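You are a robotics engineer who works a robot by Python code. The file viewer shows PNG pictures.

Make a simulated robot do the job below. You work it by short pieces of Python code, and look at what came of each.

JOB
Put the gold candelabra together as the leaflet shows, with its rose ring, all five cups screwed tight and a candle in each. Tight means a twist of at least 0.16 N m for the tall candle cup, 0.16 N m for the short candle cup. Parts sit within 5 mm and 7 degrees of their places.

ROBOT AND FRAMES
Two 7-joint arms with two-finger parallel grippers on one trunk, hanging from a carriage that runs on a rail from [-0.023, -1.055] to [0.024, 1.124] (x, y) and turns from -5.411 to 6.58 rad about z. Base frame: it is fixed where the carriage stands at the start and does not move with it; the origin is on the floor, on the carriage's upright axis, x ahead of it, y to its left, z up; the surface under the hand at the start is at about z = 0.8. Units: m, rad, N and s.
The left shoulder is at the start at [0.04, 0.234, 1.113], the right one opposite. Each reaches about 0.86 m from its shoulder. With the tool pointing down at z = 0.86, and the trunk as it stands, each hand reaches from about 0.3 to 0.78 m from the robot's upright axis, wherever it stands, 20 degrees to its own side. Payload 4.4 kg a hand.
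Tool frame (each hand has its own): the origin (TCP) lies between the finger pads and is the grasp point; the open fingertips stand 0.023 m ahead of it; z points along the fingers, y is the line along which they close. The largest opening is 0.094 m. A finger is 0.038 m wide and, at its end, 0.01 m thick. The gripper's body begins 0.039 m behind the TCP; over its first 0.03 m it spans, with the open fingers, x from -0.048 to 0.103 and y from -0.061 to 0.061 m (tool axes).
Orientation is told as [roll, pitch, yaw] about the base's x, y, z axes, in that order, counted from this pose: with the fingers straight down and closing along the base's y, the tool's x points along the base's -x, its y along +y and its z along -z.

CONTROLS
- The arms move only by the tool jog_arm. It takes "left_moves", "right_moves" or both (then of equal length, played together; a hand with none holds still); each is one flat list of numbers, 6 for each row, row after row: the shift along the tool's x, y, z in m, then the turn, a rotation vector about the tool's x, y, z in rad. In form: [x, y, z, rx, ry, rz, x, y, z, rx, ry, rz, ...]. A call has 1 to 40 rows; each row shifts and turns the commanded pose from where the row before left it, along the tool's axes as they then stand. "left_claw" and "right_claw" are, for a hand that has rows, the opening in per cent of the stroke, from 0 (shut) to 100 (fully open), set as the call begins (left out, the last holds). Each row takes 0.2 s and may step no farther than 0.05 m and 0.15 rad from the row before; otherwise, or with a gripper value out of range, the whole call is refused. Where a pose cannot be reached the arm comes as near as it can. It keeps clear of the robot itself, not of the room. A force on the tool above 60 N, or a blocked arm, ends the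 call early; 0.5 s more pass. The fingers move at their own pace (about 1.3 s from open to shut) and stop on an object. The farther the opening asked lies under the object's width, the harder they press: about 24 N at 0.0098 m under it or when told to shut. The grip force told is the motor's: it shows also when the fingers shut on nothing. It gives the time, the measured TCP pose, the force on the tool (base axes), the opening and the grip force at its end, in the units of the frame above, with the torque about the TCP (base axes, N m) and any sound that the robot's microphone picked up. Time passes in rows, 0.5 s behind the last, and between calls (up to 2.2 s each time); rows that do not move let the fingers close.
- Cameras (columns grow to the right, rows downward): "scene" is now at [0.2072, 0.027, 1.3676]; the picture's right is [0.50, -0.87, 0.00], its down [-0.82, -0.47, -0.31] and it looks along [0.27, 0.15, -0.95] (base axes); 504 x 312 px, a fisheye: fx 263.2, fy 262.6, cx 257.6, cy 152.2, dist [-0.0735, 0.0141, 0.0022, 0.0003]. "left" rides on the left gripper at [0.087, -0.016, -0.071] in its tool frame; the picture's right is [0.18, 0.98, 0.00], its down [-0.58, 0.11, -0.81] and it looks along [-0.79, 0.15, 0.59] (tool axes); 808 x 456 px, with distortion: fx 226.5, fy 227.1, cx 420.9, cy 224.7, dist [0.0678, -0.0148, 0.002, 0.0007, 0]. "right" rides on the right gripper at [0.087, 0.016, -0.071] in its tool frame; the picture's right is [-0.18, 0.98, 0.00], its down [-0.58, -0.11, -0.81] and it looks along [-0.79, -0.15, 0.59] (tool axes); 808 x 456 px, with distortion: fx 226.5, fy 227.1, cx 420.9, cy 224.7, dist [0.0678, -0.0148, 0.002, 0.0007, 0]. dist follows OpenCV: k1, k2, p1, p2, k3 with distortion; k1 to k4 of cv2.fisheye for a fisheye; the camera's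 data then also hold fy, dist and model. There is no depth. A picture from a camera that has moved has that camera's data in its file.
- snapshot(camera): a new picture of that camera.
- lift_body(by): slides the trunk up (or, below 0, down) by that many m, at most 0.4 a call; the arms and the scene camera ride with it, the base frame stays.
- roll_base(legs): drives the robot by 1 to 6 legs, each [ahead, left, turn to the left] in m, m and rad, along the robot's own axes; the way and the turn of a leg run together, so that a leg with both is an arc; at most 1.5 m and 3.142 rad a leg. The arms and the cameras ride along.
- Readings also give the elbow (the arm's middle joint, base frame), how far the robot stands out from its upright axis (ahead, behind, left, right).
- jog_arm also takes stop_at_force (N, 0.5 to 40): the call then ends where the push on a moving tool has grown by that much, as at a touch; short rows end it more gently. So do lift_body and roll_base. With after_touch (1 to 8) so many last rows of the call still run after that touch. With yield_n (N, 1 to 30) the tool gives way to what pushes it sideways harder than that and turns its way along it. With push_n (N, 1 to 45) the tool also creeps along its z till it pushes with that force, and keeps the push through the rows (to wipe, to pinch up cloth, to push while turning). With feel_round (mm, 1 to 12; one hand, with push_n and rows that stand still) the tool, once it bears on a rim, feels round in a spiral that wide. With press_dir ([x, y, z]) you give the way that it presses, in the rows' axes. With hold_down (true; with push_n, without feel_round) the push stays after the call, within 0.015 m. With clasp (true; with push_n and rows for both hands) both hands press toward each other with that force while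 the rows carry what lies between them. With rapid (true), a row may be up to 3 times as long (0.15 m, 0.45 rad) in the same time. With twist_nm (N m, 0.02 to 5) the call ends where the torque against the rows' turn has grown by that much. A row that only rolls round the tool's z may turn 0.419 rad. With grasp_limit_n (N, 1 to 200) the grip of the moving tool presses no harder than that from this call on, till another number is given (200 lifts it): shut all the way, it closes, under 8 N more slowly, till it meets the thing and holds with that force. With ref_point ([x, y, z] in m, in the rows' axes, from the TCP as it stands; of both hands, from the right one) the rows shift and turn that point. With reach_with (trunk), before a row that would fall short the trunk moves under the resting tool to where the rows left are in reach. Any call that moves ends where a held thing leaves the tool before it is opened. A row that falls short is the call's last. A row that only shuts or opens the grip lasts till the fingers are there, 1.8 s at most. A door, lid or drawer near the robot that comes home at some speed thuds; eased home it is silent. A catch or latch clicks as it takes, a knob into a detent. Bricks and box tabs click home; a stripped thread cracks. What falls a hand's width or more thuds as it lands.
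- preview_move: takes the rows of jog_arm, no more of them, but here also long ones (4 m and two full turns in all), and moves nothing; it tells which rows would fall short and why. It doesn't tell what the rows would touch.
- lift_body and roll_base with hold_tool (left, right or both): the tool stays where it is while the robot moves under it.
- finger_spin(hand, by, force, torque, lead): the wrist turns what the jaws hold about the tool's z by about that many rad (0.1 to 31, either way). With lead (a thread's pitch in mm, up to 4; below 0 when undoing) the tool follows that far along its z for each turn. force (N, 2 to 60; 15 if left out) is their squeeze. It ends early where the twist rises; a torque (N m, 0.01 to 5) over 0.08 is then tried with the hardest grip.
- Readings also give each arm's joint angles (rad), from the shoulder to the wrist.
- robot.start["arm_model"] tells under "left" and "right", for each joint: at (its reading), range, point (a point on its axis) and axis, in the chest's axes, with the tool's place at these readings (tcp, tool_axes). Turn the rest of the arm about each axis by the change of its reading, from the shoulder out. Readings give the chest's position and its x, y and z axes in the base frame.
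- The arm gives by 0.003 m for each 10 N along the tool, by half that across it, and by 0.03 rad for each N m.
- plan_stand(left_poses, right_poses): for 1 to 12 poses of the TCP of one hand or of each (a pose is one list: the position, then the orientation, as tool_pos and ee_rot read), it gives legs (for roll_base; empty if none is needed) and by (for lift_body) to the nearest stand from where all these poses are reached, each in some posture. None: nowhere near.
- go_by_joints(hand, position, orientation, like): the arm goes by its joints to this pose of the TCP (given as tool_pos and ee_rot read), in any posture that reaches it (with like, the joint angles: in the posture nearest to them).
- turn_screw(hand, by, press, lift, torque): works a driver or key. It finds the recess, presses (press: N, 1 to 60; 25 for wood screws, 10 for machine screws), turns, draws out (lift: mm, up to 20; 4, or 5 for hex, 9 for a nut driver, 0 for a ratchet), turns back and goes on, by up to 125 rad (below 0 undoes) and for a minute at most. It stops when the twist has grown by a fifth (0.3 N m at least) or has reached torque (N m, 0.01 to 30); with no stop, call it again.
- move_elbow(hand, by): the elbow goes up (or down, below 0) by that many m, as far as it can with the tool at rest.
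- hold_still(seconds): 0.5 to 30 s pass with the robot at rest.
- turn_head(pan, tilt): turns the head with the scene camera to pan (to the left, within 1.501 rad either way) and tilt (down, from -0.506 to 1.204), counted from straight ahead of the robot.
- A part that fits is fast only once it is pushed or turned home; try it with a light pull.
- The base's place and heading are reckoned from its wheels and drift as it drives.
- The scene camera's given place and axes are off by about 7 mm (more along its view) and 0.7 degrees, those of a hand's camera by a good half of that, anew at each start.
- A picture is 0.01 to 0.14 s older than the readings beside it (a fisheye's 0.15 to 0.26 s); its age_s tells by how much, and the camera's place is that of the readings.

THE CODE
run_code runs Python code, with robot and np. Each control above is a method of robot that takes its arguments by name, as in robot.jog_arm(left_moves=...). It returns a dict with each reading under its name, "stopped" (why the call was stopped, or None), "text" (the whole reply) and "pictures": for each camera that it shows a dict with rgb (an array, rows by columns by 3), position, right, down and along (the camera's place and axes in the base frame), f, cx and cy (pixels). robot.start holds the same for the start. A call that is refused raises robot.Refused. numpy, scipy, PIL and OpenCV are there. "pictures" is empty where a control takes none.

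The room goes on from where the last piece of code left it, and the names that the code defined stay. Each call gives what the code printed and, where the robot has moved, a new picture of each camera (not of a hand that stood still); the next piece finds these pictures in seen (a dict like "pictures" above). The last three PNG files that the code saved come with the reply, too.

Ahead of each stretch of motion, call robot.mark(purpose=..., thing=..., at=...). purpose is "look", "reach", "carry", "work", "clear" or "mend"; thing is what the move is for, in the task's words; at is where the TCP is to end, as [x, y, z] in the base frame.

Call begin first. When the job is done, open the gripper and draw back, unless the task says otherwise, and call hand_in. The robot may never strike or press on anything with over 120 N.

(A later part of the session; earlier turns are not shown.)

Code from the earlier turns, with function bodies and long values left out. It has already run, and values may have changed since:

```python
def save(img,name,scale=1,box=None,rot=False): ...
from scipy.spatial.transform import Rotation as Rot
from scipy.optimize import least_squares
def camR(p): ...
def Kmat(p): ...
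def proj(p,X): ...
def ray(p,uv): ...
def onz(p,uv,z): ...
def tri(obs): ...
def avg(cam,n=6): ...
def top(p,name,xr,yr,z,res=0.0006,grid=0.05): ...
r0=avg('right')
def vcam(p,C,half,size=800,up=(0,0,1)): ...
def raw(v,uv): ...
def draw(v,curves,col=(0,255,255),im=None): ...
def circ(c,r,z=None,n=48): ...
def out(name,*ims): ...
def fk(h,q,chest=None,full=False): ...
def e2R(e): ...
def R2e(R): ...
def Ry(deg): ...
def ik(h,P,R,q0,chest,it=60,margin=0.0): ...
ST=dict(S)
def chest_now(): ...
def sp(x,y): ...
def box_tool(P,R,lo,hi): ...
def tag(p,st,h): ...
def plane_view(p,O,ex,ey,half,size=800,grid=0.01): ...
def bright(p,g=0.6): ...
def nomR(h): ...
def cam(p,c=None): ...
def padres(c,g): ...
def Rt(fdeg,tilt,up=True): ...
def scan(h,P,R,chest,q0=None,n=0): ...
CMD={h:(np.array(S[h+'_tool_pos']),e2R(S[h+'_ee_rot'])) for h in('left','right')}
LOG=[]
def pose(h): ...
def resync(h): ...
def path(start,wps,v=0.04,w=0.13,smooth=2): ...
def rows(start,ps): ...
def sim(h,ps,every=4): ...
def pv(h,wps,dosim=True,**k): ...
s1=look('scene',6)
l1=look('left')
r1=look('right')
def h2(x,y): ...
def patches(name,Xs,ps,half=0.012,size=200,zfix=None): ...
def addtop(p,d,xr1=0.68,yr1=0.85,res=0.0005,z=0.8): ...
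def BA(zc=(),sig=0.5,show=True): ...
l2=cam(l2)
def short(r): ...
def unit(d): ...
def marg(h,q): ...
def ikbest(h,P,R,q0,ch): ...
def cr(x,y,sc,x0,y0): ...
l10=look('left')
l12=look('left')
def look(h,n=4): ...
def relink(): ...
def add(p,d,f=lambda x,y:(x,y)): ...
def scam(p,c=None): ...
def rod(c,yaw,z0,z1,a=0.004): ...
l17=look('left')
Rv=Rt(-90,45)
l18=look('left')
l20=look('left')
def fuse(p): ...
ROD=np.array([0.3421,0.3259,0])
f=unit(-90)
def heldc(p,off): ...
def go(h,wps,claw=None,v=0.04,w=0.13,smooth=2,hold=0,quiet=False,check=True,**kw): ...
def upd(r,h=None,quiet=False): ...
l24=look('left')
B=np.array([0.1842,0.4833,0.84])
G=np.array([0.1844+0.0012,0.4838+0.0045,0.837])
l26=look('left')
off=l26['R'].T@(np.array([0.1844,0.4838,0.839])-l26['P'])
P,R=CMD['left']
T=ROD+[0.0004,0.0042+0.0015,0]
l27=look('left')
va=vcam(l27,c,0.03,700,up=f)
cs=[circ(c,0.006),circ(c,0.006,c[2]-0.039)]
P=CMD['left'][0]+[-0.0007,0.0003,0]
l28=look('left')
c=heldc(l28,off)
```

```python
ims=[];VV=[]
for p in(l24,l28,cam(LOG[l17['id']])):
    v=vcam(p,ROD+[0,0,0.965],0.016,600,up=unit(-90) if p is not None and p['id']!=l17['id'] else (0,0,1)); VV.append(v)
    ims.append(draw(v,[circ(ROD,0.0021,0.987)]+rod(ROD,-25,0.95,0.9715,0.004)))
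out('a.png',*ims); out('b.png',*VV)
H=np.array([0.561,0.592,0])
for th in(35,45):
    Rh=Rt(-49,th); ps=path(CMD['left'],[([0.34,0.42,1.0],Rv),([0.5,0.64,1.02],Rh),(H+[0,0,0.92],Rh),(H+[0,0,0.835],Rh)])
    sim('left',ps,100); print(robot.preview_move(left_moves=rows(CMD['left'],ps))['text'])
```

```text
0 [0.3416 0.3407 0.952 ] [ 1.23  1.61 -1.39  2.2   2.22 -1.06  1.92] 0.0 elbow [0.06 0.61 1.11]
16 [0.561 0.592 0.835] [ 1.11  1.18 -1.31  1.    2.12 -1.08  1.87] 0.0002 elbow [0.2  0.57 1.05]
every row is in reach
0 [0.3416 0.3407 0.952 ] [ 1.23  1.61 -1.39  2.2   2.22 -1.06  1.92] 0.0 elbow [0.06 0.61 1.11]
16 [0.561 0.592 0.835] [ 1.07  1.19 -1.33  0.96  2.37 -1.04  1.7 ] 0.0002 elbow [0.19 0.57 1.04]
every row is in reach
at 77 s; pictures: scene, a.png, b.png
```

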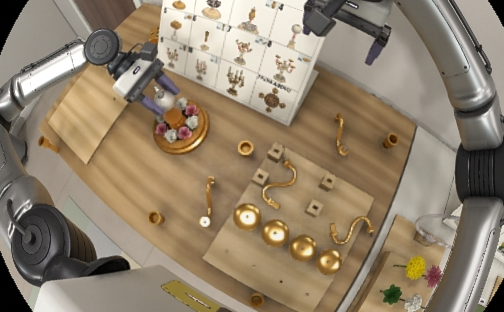

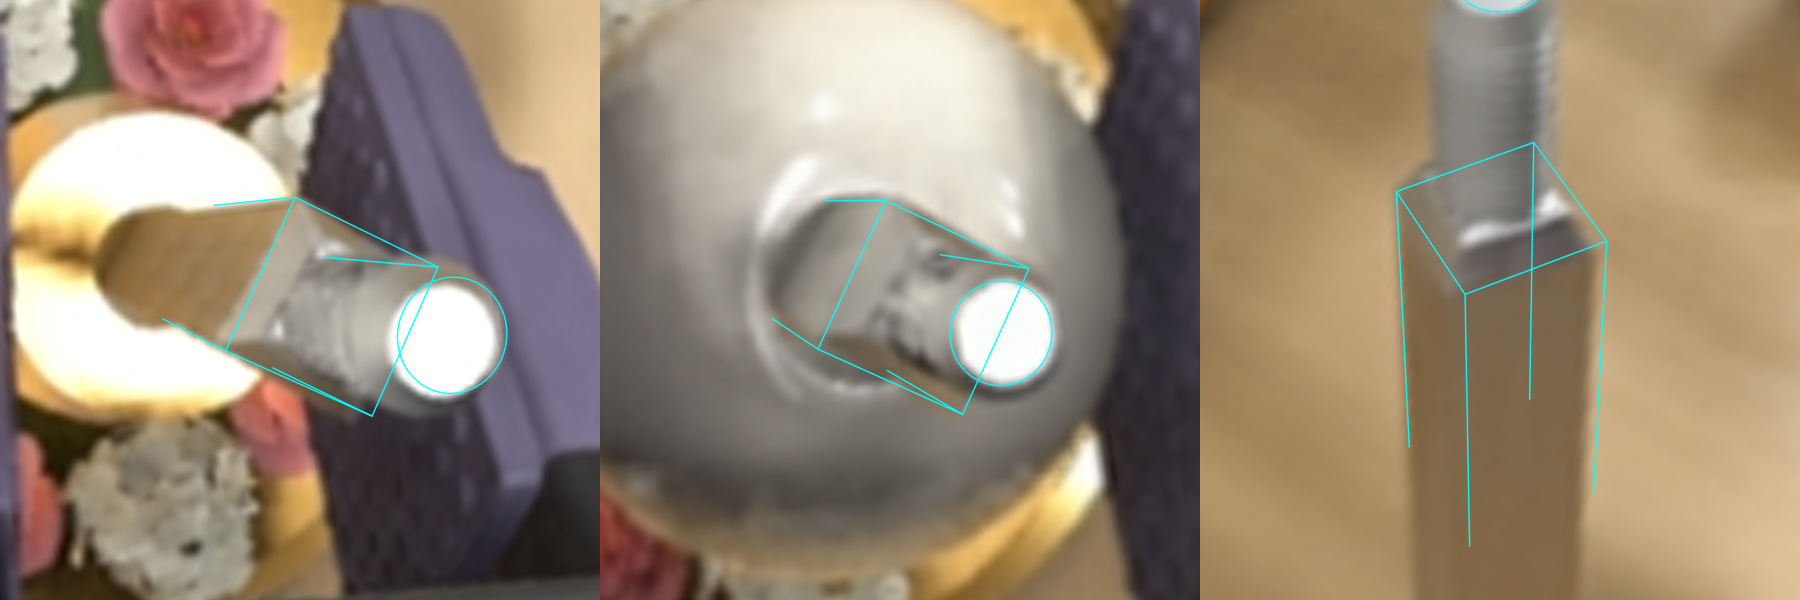

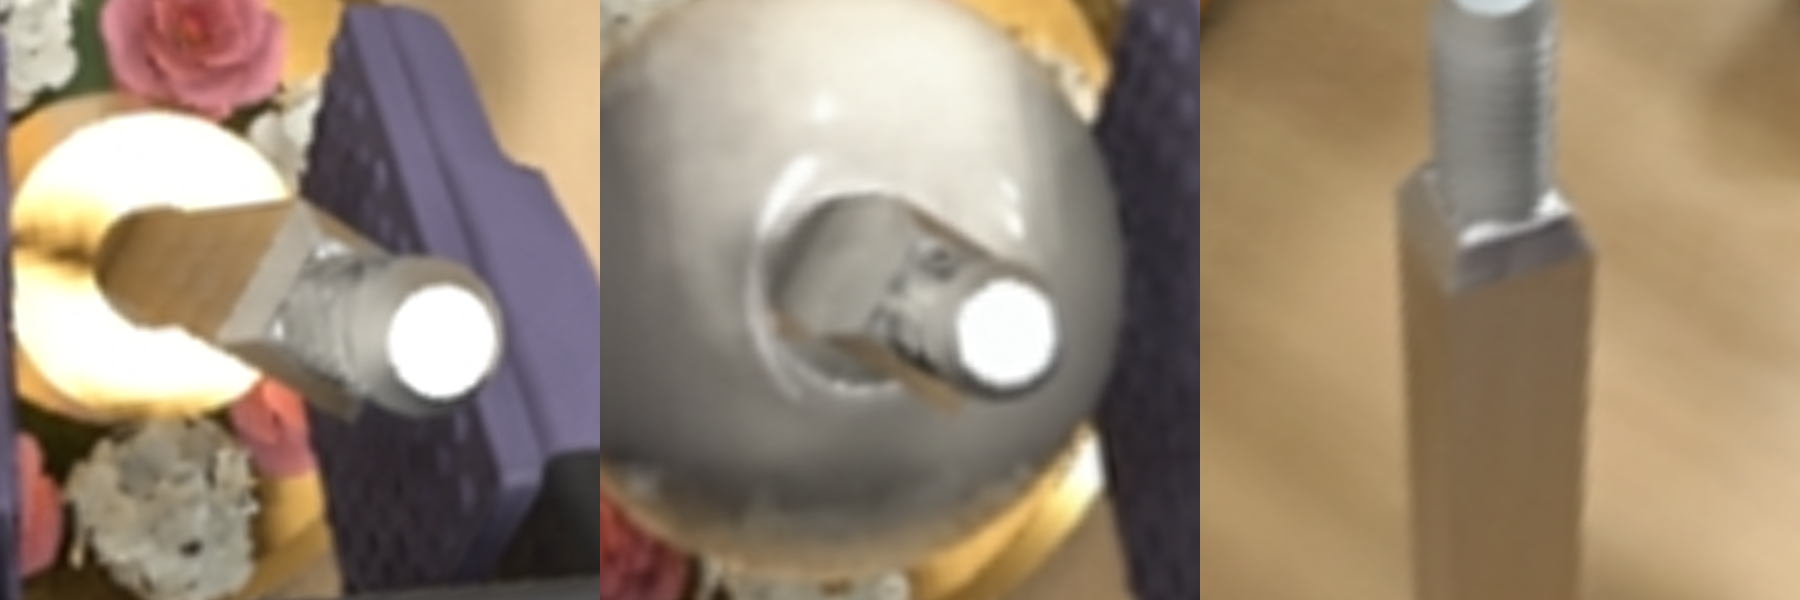

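```python
for v,pts in zip(VV,([(300,198),(217,340),(354,420)],[(293,198),(215,338),(352,416)],[(198,190),(252,293),(395,248)])):
    Q=onz(v,pts,0.9715); d=np.diff(Q,axis=0); print(np.degrees(np.arctan2(d[:,1],d[:,0]))%90-90,np.linalg.norm(d,axis=1),(Q[0]+Q[2])/2)
robot.mark(purpose='clear',thing='white ball',at=[0.342,0.331,1.03])
go('left',[],claw=80,hold=1,quiet=True)
def lift(by,**k):
    z0=ST['chest position'][2]; r=upd(robot.lift_body(by=by,**k))
    for h in('left','right'):
        if k.get('hold_tool') in(h,'both'): continue
        CMD[h]=(CMD[h][0]+[0,0,by if not r['stopped'] else r['chest position'][2]-z0],CMD[h][1])
        print(h,'err',np.round(1000*(pose(h)[0]-CMD[h][0]),1))
    return r
lift(0.08)
robot.mark(purpose='reach',thing='square hub',at=[0.558,0.595,0.835])
Rh=Rt(-49,30)
wp=[([0.36,0.45,1.04],Rt(-80,42)),([0.50,0.63,1.03],Rh),(H+[-0.005,0.006,0.92],Rh)]
ps=path(CMD['left'],wp+[(H+[0,0,0.835],Rh)]); sim('left',ps,100); print(robot.preview_move(left_moves=rows(CMD['left'],ps))['text'])
```

```text
[-31.1008 -31.0402] [0.0078 0.0079] [0.3424 0.326  0.9715]
[-29.5788 -30.2671] [0.0078 0.0079] [0.3422 0.3259 0.9715]
[-29.8738 -28.9031] [0.0077 0.0078] [0.3424 0.3258 0.9715]
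t 79.7  chest z 1.1939
  left [0.3403, 0.3309, 1.0248] [0.001, 0.786, 1.571] F [-0.3, -0.6, -1.1] T [0.0, 0.02, 0.02] w 0.0752 0.0 q [ 1.18  1.59 -1.36  2.22  2.2  -1.03  1.94]
  right [0.5133, 0.0598, 1.1854] [0.002, 0.0, 0.001] F [0.6, 0.2, 0.3] T [-0.01, -0.01, -0.01] w 0.0939 0.1 q [ 1.59  0.04 -1.13  1.39  1.5  -2.    1.34]
left err [-1.5 -1.  -1.9]
right err [-0.6 -2.6 -0.1]
0 [0.3433 0.3415 1.0278] [ 1.19  1.61 -1.36  2.19  2.21 -1.04  1.92] 0.0 elbow [0.06 0.61 1.19]
16 [0.561 0.592 0.835] [ 1.01  1.07 -1.33  0.84  2.09 -1.03  1.79] 0.0002 elbow [0.22 0.55 1.09]
every row is in reach
at 80 s; pictures: scene, right, left
```

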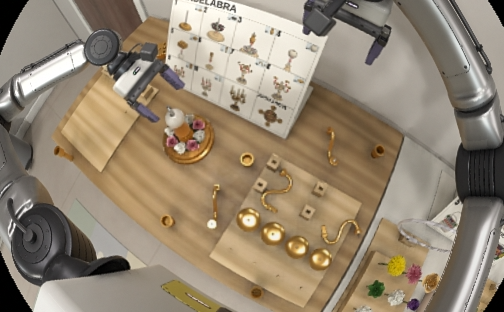

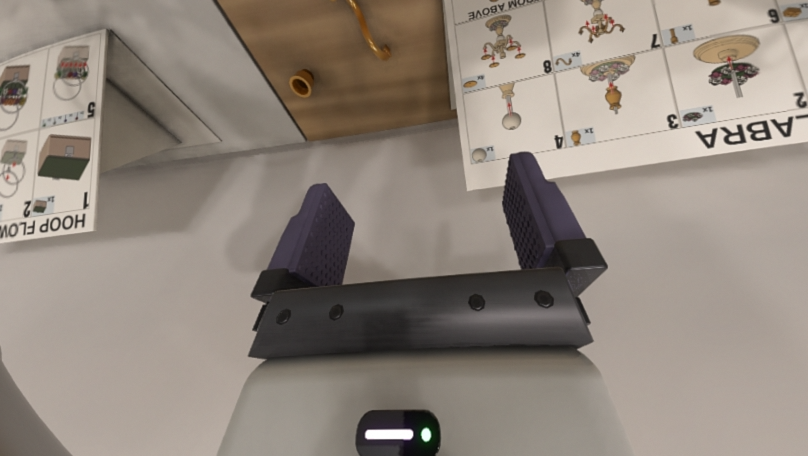

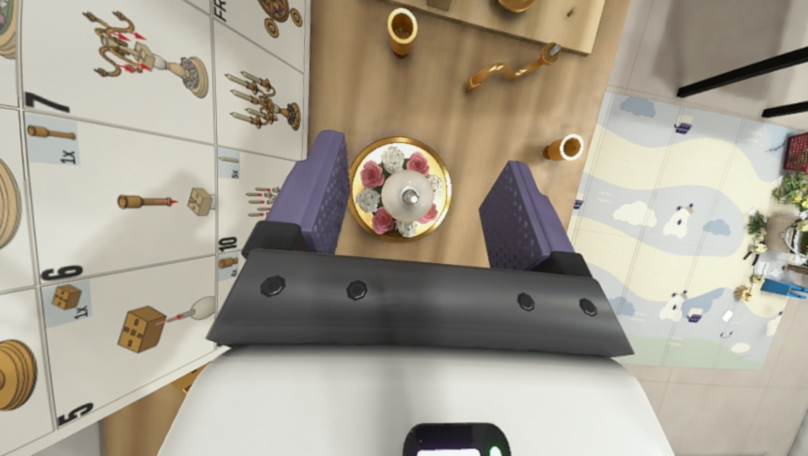

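```python
l29=look('left'); v=vcam(l29,ROD+[0,0,0.85],0.08,800,up=f); out('b.png',v); v29=v
go('left',wp,claw=85)
l30=look('left')
im=plane_view(l30,H+[0,0,0.826],np.array([0,-1.,0]),np.array([-1.,0,0]),0.05,1000)
out('a.png',im)
```

```text
left pic 39 tool-cmd [-1.5 -1.  -1.9] cam-cmd [ 0.3 -2.2 -2.3] fk-cmd [-1.6 -2.4 -1.3]
t 83.0  chest z 1.195
  left [0.557, 0.5992, 0.919] [0.0, 0.521, 2.283] F [0.3, -0.2, 0.1] T [0.0, 0.01, 0.0] w 0.0803 0.1 q [ 1.15  1.18 -1.35  1.    2.02 -1.12  1.93]
  err [ 1.   1.2 -1. ] [ 0.002   0.0017 -0.0034]
left pic 40 tool-cmd [ 1.   1.2 -1. ] cam-cmd [ 2.3  1.4 -2.7] fk-cmd [ 1.   0.9 -0.9]
at 83 s; pictures: scene, left, b.png, a.png
```

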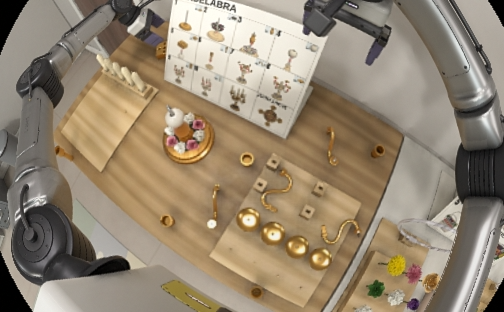

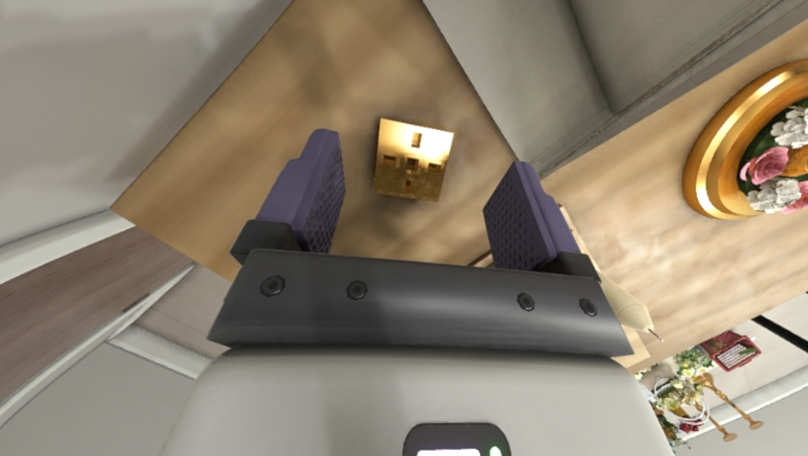

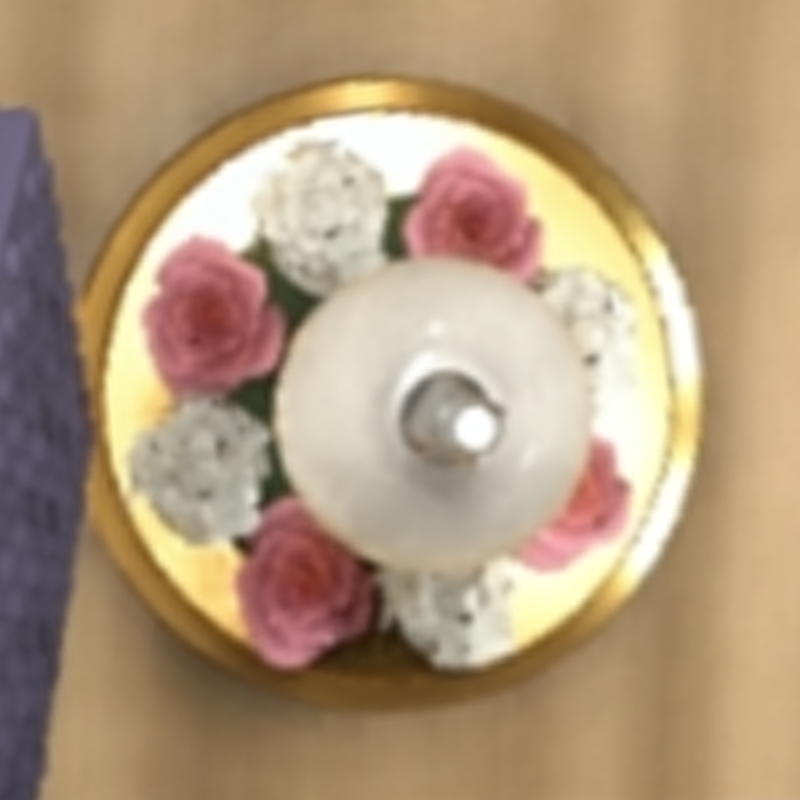

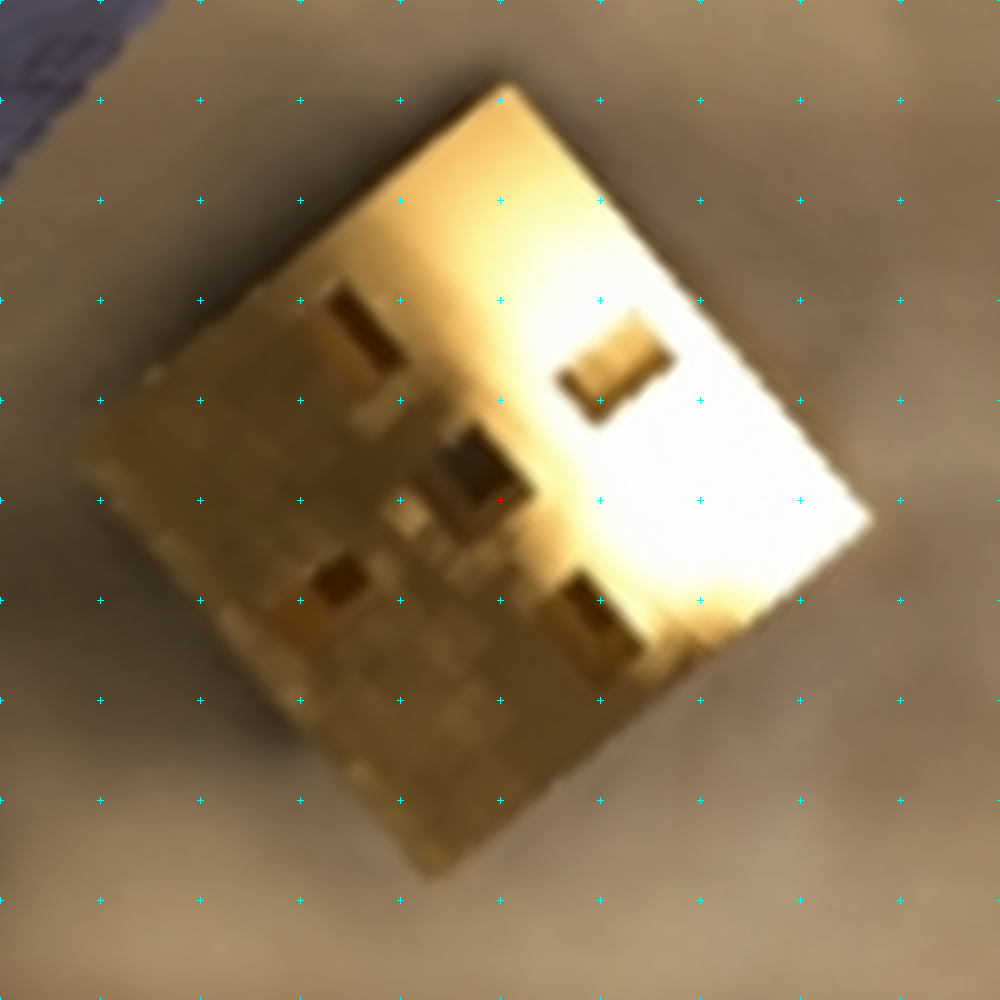

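```python
H=np.array([0.5626,0.5946,0]); Rh=Rt(-49.7,30); f=unit(-49.7)
G=H-0.002*f+[-0.001,-0.001,0.836]
go('left',[(G+[0,0,0.04],Rh),(G,Rh,0.015)],claw=78,v=0.025)
go('left',[],claw=0,hold=1,grasp_limit_n=24)
l31=look('left')
def pview(p,c,half,size=900,grid=0.01): return plane_view(p,np.array(c,float),np.array([0,-1.,0]),np.array([-1.,0,0]),half,size,grid)
def pxy(c,half,size,uv): 
    uv=np.atleast_2d(uv).astype(float); k=2*half/size
    return np.stack([c[0]-(uv[:,1]-size/2)*k,c[1]-(uv[:,0]-size/2)*k,np.full(len(uv),c[2])],1)
out('a.png',pview(l31,H+[0,0,0.826],0.045))
```

```text
t 84.8  chest z 1.195
  left [0.5601, 0.5929, 0.8353] [0.001, 0.521, 2.274] F [0.5, -0.1, 0.3] T [0.04, -0.01, -0.01] w 0.0733 0.1 q [ 1.01  1.06 -1.31  0.83  2.08 -1.04  1.78]
  err [-0.2 -2.2 -0.7] [ 0.0014  0.0023 -0.0007]
t 85.9  chest z 1.195
  left [0.5596, 0.595, 0.8358] [0.002, 0.519, 2.274] F [-0.3, -0.3, 0.4] T [0.05, 0.04, 0.01] w 0.0578 24.0 q [ 1.01  1.06 -1.31  0.83  2.08 -1.05  1.78]
  err [-0.7 -0.1 -0.2] [ 0.0024  0.0043 -0.0012]
left pic 41 tool-cmd [-0.7 -0.1 -0.2] cam-cmd [-0.2 -2.7 -0.6] fk-cmd [-1.3 -1.2 -0.8]
at 86 s; pictures: scene, left, a.png
```

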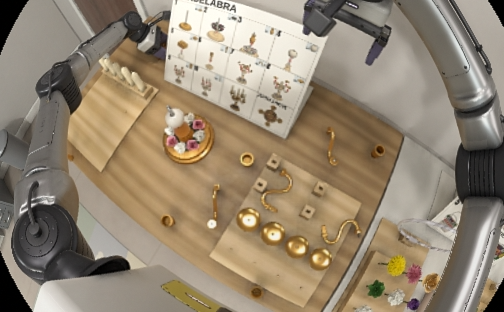

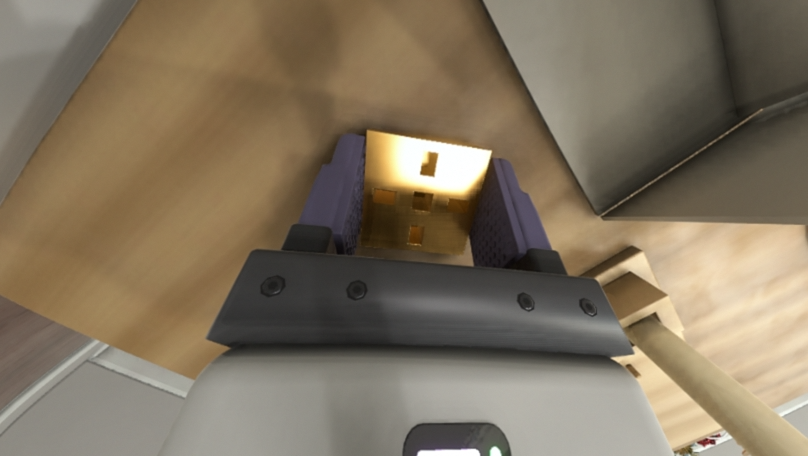

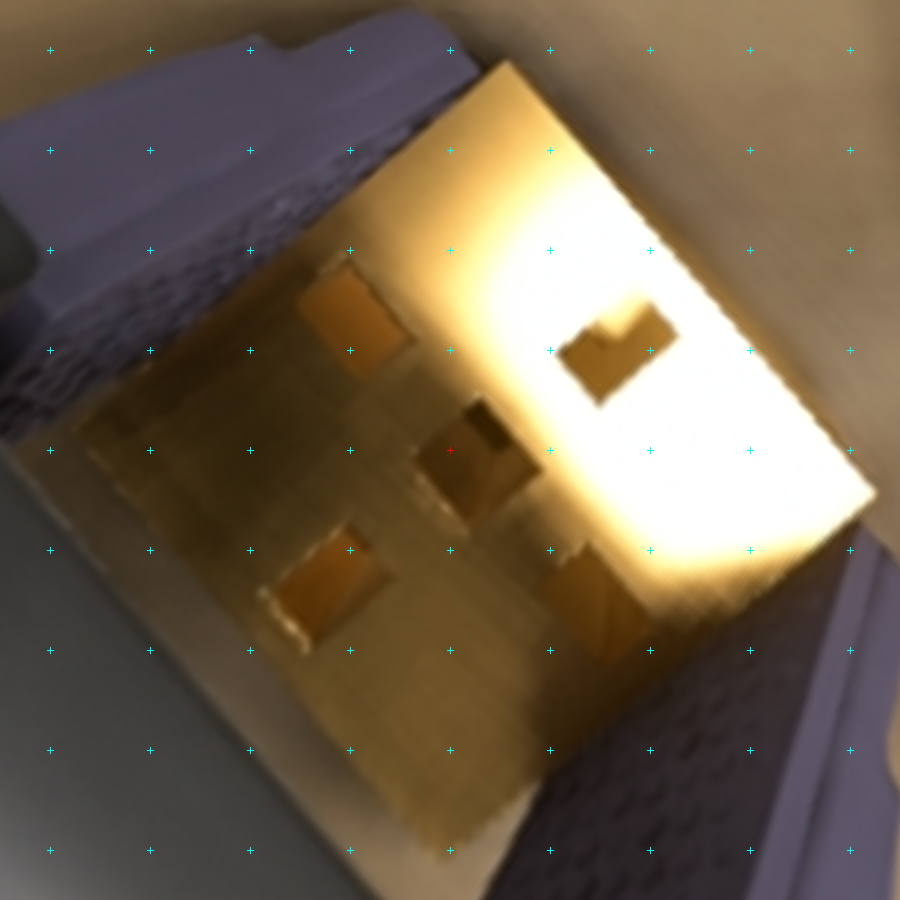

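```python
Q=pxy(H+[0,0,0.826],0.045,900,[(508,60),(878,494),(442,864),(72,432)]); Q=onz(l31,proj(l31,Q),0.824)
d=np.roll(Q,-1,0)-Q; az=np.degrees(np.arctan2(d[:,1],d[:,0]))%90; print(az,np.linalg.norm(d,axis=1))
hc=Q.mean(0); off=l31['R'].T@(hc-l31['P']); print('hub in tool',off)
Rrel=l31['R'].T@Rot.from_euler('z',az.mean()-90,degrees=True).as_matrix()   # hub axes in the tool frame
Rp=Rot.from_euler('z',-120.2,degrees=True).as_matrix()@Rrel.T; print(R2e(Rp),R2e(Rt(-120,30)))
T=ROD+[0.0002,0,0]-Rp@off; print(T)
robot.mark(purpose='carry',thing='square hub',at=[float(T[0]),float(T[1]),0.985])
P,R=CMD['left']
go('left',[(P+[-0.002,0.004,0.06],R,0.025),([0.50,0.63,1.03],R),([0.37,0.45,1.06],Rt(-100,30)),(T+[0,0.001,1.05],Rp),(T+[0,0.001,1.02],Rp,0.012)],v=0.035)
l32=look('left'); s8=look('scene'); c=heldc(l32,off); print(c,c[:2]-ROD[:2])
def sq(c,yaw,a,b,z): return np.array([[c[0],c[1],z]+i*a*unit(yaw)+j*b*unit(yaw+90) for i,j in((1,1),(1,-1),(-1,-1),(-1,1),(1,1))])
va=vcam(l32,c,0.045,900,up=unit(-120)); cs=[sq(c,-30,.029,.029,c[2]),sq(c,-30,.0044,.0044,c[2])]
out('a.png',draw(va,[circ(ROD,0.0021,0.987)],(255,0,0),draw(va,cs)),draw(vcam(scam(s8),ROD+[0,0,1.0],0.07,900),cs))
```

```text
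[40.4487 40.3187 40.5794 40.4712] [0.0581 0.0582 0.0579 0.0584]
hub in tool [-0.0044  0.0002  0.0109]
[0.0005 0.5188 1.0404] [0.     0.5236 1.0472]
[0.3433 0.3272 0.0116]
t 90.6  chest z 1.1985
  left [0.3438, 0.326, 1.0321] [0.004, 0.521, 1.04] F [0.2, 0.1, -2.2] T [0.01, 0.04, 0.0] w 0.0578 24.0 q [ 1.19  1.4  -1.24  2.18  2.   -1.46  1.78]
  err [ 0.5 -2.2  0.5] [-0.0004  0.0038 -0.0021]
left pic 42 tool-cmd [ 0.5 -2.2  0.5] cam-cmd [ 1.  -2.8 -1.5] fk-cmd [ 0.6 -2.3  0.5]
[0.343  0.3244 1.0195] [ 0.0009 -0.0015]
at 91 s; pictures: scene, left, a.png
```

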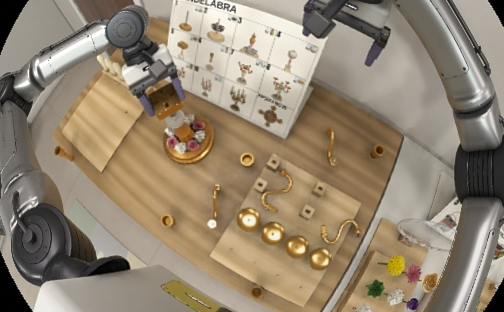

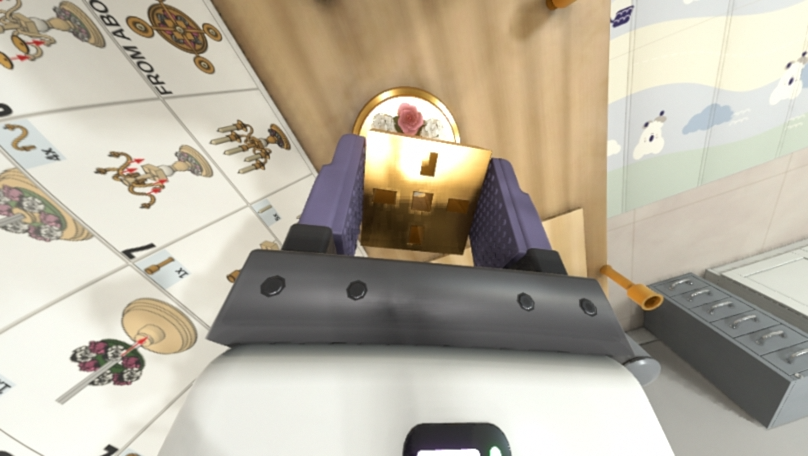

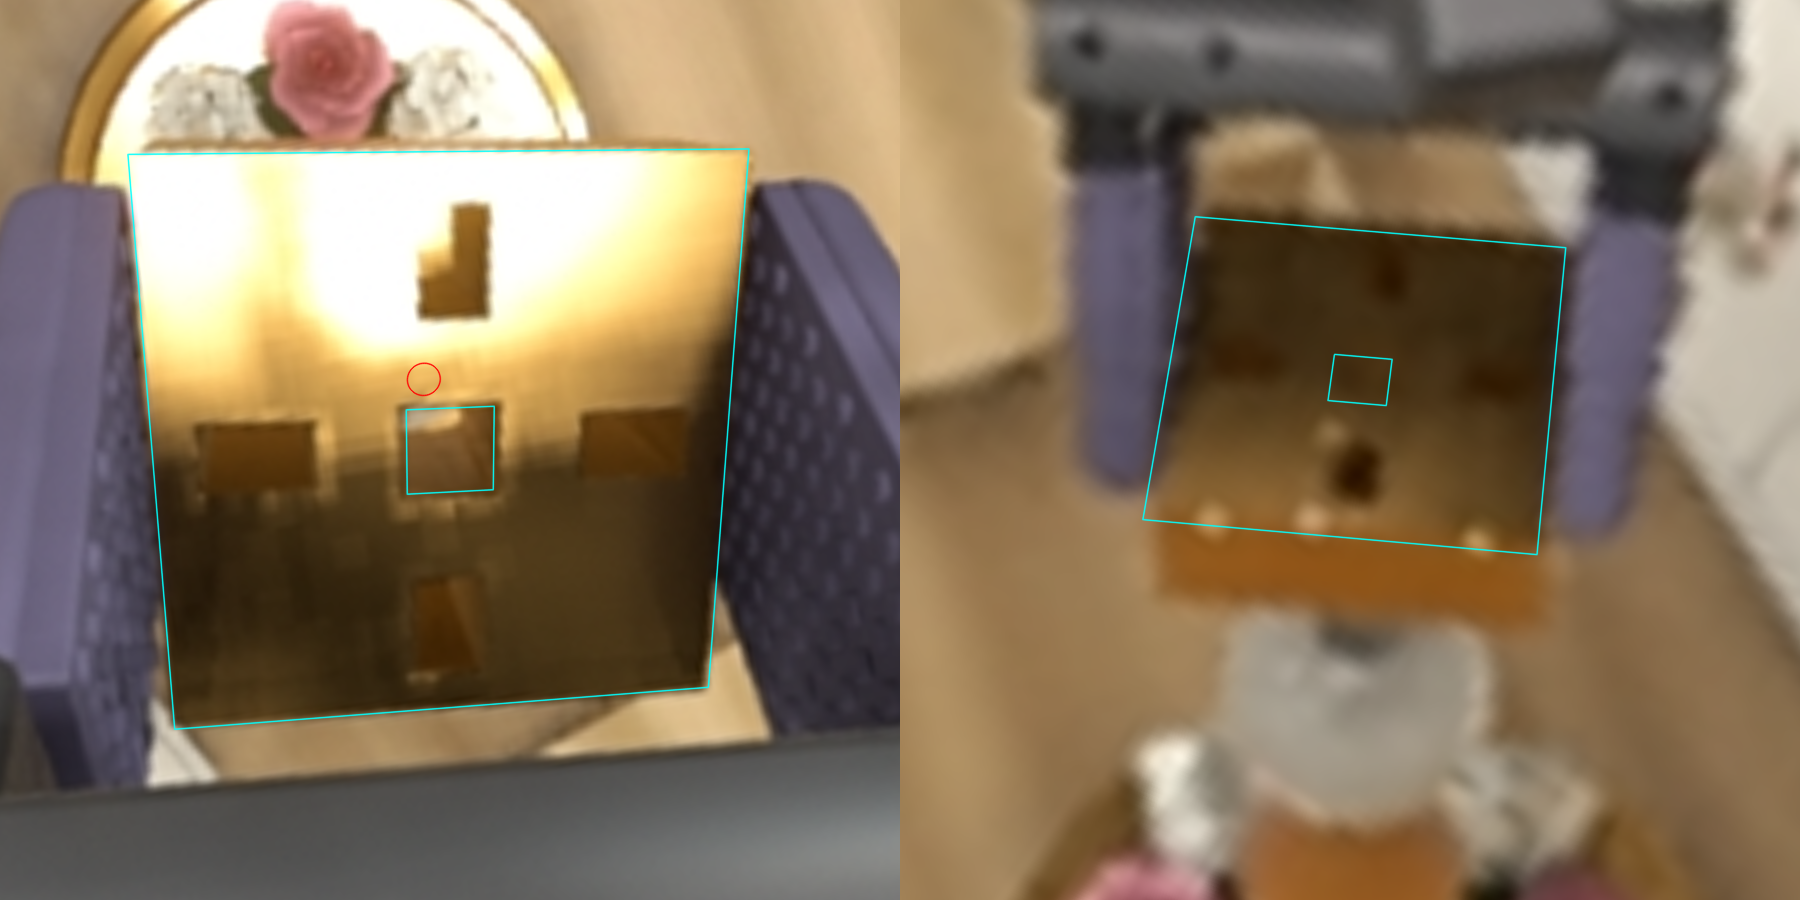

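```python
P=CMD['left'][0]+[-0.0007,0.0015,0]
r=go('left',[([P[0],P[1],1.027],Rp),([P[0],P[1],0.979],Rp)],v=0.004,smooth=0,stop_at_force=6)
l33=look('left'); c=heldc(l33,off); print(c,c[:2]-ROD[:2])
va=vcam(l33,c,0.045,900,up=unit(-120)); cs=[sq(c,-30,.029,.029,c[2]),sq(c,-30,.0046,.0046,c[2])]
out('a.png',draw(va,[circ(ROD,0.0021,0.987)],(255,0,0),draw(va,cs)))
```

```text
t 93.9 STOP stopped in row 14 (left hand): the force on the tool changed by as much as was asked; the commanded pose now l chest z 1.1984
  left [0.3417, 0.3282, 0.9858] [0.002, 0.521, 1.04] F [-0.2, -3.2, -1.5] T [-0.03, -0.01, 0.02] w 0.0578 24.1 q [ 1.1   1.4  -1.28  2.16  1.93 -1.38  1.72]
  err [-0.9 -1.5  0. ] [-0.0013  0.0023 -0.0011]
left pic 44 tool-cmd [-0.9 -1.5  0. ] cam-cmd [ 0.1  0.5 -0.2] fk-cmd [ 0.  -0.5  0.7]
[0.3412 0.3279 0.9741] [-0.0009  0.002 ]
at 94 s; pictures: scene, left, a.png
```

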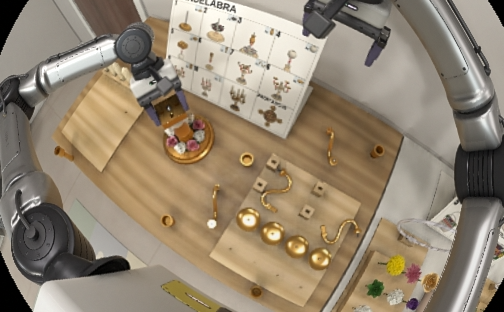

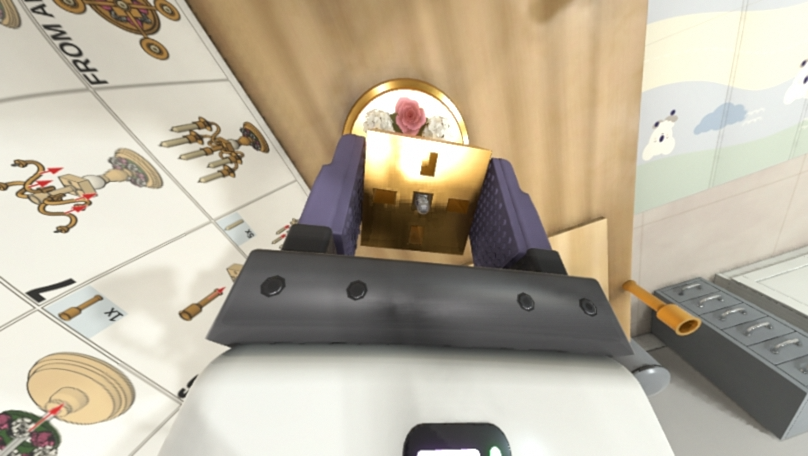

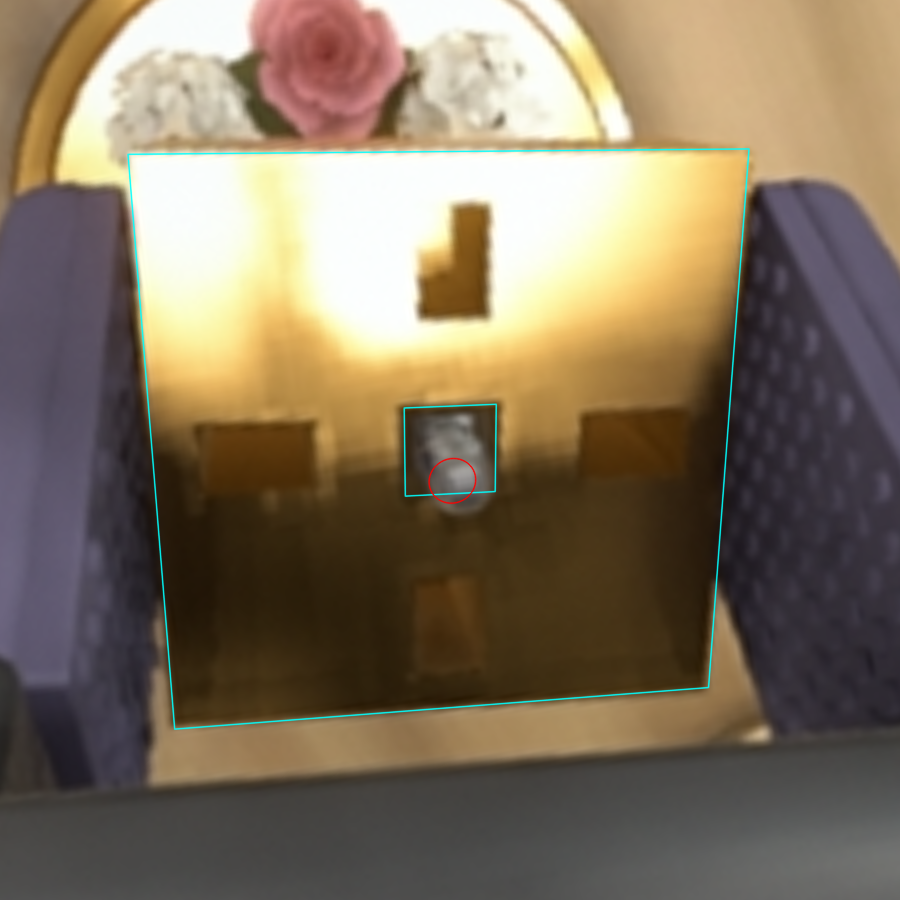

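```python
robot.mark(purpose='clear',thing='square hub',at=[0.34,0.36,1.04])
go('left',[],claw=80,hold=1,quiet=True)
L=lambda p: cam(LOG[p['id']])
obs=[(L(l2),h2(1349,443)),(L(l20),(686,79)),(L(l18),(596,112)),(L(l12),(770,425)),(L(l33),(685,325))]
TC,e=tri(obs); print('tall top',TC,e)
print('leaflet top R',tri([(cam(LOG[r0['id']]),(477,249)),(cam(LOG[r1['id']]),(461,158))]),'top L',tri([(L(l1),(428,208)),(scam(s1),(178.5,4))]))
cs=[circ(TC,0.016),circ(TC,0.015,TC[2]-0.028),circ(TC,0.009,0.80)]
out('a.png',*[draw(vcam(L(p),TC-[0,0,0.045],0.06,600),cs) for p in(l20,l33,l10)])
```

```text
tall top [0.0811 0.6624 0.8813] [array([-0.6, -0.2]), array([-1.6,  0.1]), array([ 1.7, -0.9]), array([-2.2, -0.8]), array([1. , 0.5])]
leaflet top R (array([0.6217, 0.0971, 1.0606]), [array([-0.2,  0. ]), array([ 0.2, -0. ])]) top L (array([0.6159, 0.5182, 1.0623]), [array([-0. , -0.1]), array([ 0. , -0.1])])
at 95 s; pictures: scene, left, a.png
```

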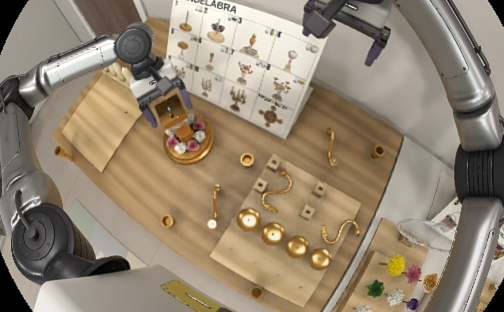

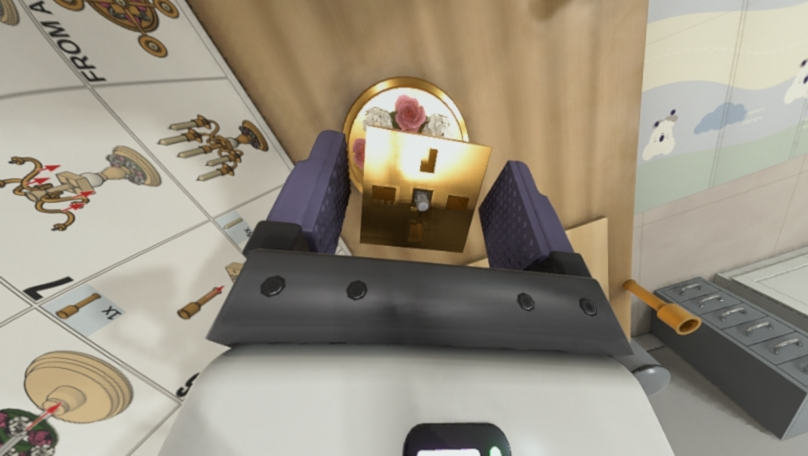

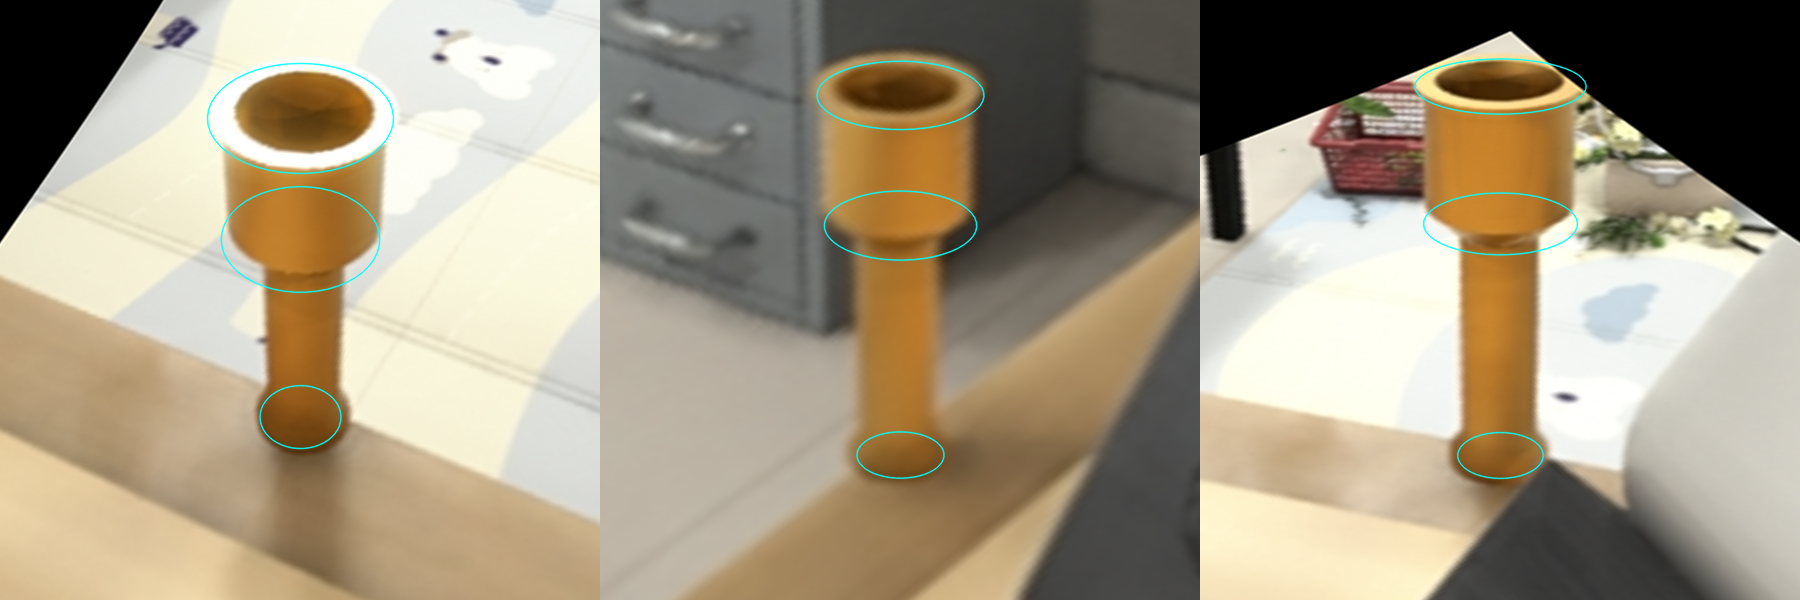

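```python
l34=look('left')
Rd=lambda az: Rt(az,0)
TC=np.array([0.0813,0.662,0.882])
robot.mark(purpose='reach',thing='tall candle cup',at=[0.081,0.662,0.883])
P,R=CMD['left']
go('left',[(P+[0,0.01,0.05],R,0.025),([0.12,0.62,1.0],Rd(-100)),(TC+[0,0,0.085],Rd(-100)),(TC+[0,0,0.045],Rd(-100),0.02)],v=0.035)
l35=look('left')
cs=[circ(TC,0.016),circ(TC,0.0118),circ(TC,0.0105,0.801)]
out('a.png',draw(vcam(l35,TC-[0,0,0.03],0.045,800),cs),pview(l34,ROD+[0,0,0.974],0.04,800))
```

```text
left pic 45 tool-cmd [-0.5  0.2 -0.1] cam-cmd [ 0.5  1.1 -1.3] fk-cmd [0.6 0.7 0.8]
t 98.9  chest z 1.1986
  left [0.0793, 0.6633, 0.9273] [0.0, -0.003, 1.395] F [0.2, -0.1, 0.0] T [0.03, 0.0, 0.01] w 0.0748 0.1 q [ 1.2   2.27 -1.82  1.96  1.6  -0.98  1.05]
  err [-2.   1.3  0.3] [ 0.003  -0.0005 -0.0013]
left pic 46 tool-cmd [-2.   1.3  0.3] cam-cmd [-1.5 -1.   0.8] fk-cmd [-1.4  0.6  1.7]
at 99 s; pictures: scene, left, a.png
```

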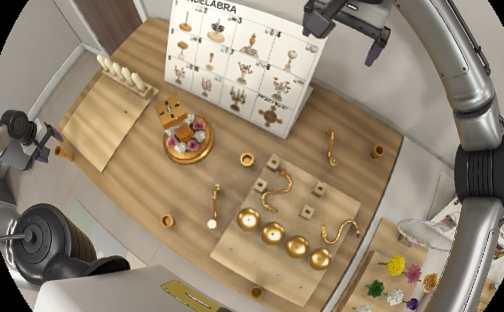

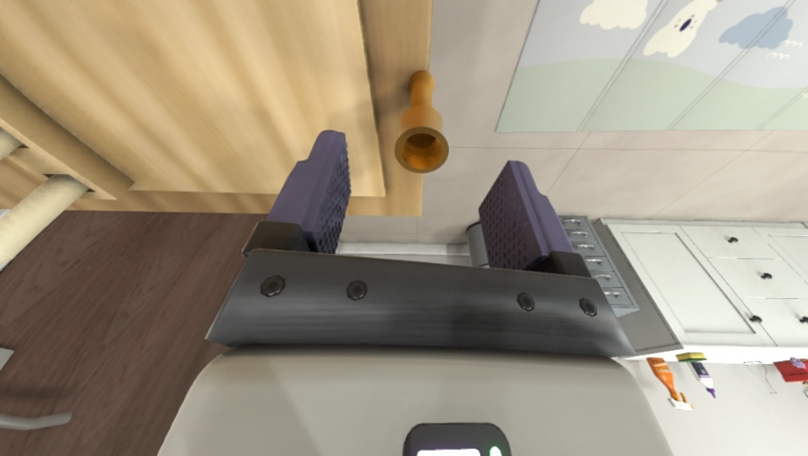

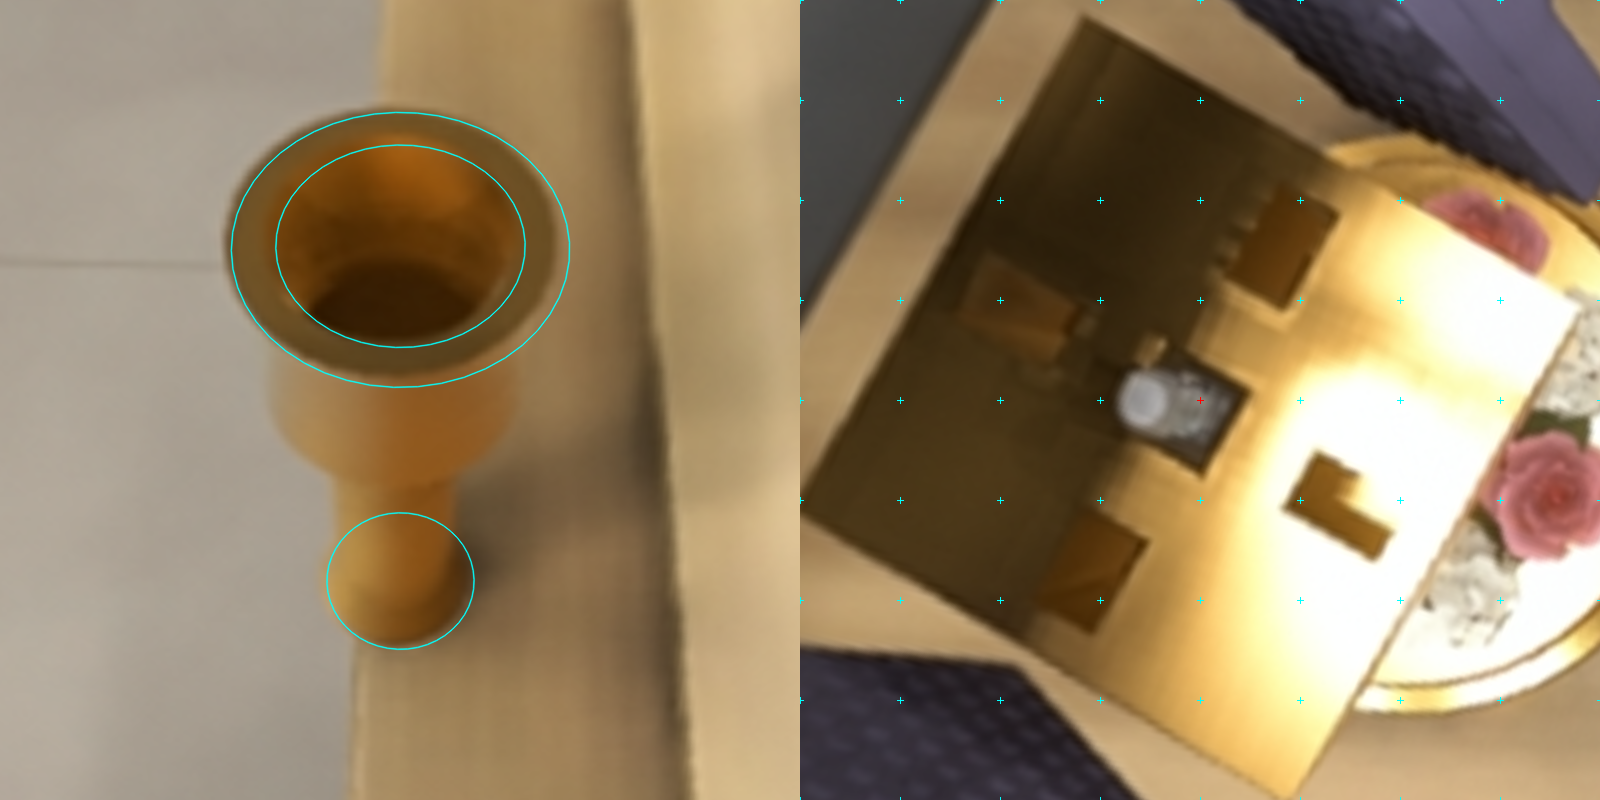

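```python
from scipy.ndimage import map_coordinates, gaussian_filter1d
def fitcirc(p,c,r,span=0.0015,n=72,free_r=False,free_z=False,angs=None,normal=None,it=2):
    c=np.array(c,float); img=p['rgb'].astype(float)
    t=np.linspace(0,2*np.pi,n,endpoint=False) if angs is None else np.radians(angs)
    U=np.stack([np.cos(t),np.sin(t),0*t],1)
    for k in range(it):
        d=np.linspace(-span,span,41); X=c+U[:,None]*(r+d)[None,:,None]; uv=proj(p,X.reshape(-1,3))
        pr=np.stack([map_coordinates(img[...,i],[uv[:,1],uv[:,0]],order=3,mode='nearest') for i in range(3)],1).reshape(len(t),41,3)
        g=np.linalg.norm(gaussian_filter1d(pr,2,axis=1,order=1),axis=2); g[:,:2]=0; g[:,-2:]=0
        j=g.argmax(1); w=np.sqrt(np.minimum(g.max(1),np.percentile(g.max(1),60))); w/=w.max(); w[(j<=2)|(j>=38)]=0
        E=uv.reshape(len(t),41,2)[np.arange(len(t)),j]
        def res(x):
            z=x[3] if free_z else c[2]; Y=onz(p,E,z); return w*(np.hypot(Y[:,0]-x[0],Y[:,1]-x[1])-(x[2] if free_r else r))/0.0001
        s=least_squares(lambda x:np.r_[res(x),(x[2]-r)*10,(x[3]-c[2])*10],[c[0],c[1],r,c[2]],loss='cauchy',x_scale=.001)
        c=np.array([s.x[0],s.x[1],s.x[3] if free_z else c[2]]); r=s.x[2] if free_r else r; span*=0.6
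    return c,r,np.median(np.abs(s.fun[:-2]))*0.1
TC=np.array([0.0805,0.6626,0.8825]); print(fitcirc(l35,TC,0.016,free_r=True))
go('left',[(TC+[0.0014,-0.0003,-0.002],Rd(-100))],claw=55,v=0.015)
l36=look('left'); c,rr,e=fitcirc(l36,TC,0.016,free_r=True); print(c,rr,e,'tool',l36['R'].T@(c-l36['P']))
out('a.png',draw(vcam(l36,TC-[0,0,0.025],0.045,800),[circ(c,rr),circ(c,0.0105,0.801)]))
```

```text
(array([0.0804, 0.6624, 0.8825]), np.float64(0.015660977025456577), np.float64(0.04396167375879442))
t 100.4  chest z 1.1998
  left [0.0812, 0.6621, 0.8819] [0.002, -0.003, 1.395] F [0.7, -0.2, -1.0] T [0.0, 0.0, -0.01] w 0.0517 0.1 q [ 1.24  2.19 -1.97  1.91  1.54 -0.88  1.09]
  err [-0.7 -0.2  1.4] [ 0.0033  0.0014 -0.0013]
left pic 47 tool-cmd [-0.7 -0.2  1.4] cam-cmd [-0.6 -0.5  1. ] fk-cmd [-0.8 -0.1  1.1]
[0.0799 0.6617 0.8825] 0.015570986933284648 0.034585907878818614 tool [ 0.0005  0.0013 -0.0008]
at 100 s; pictures: scene, left, a.png
```

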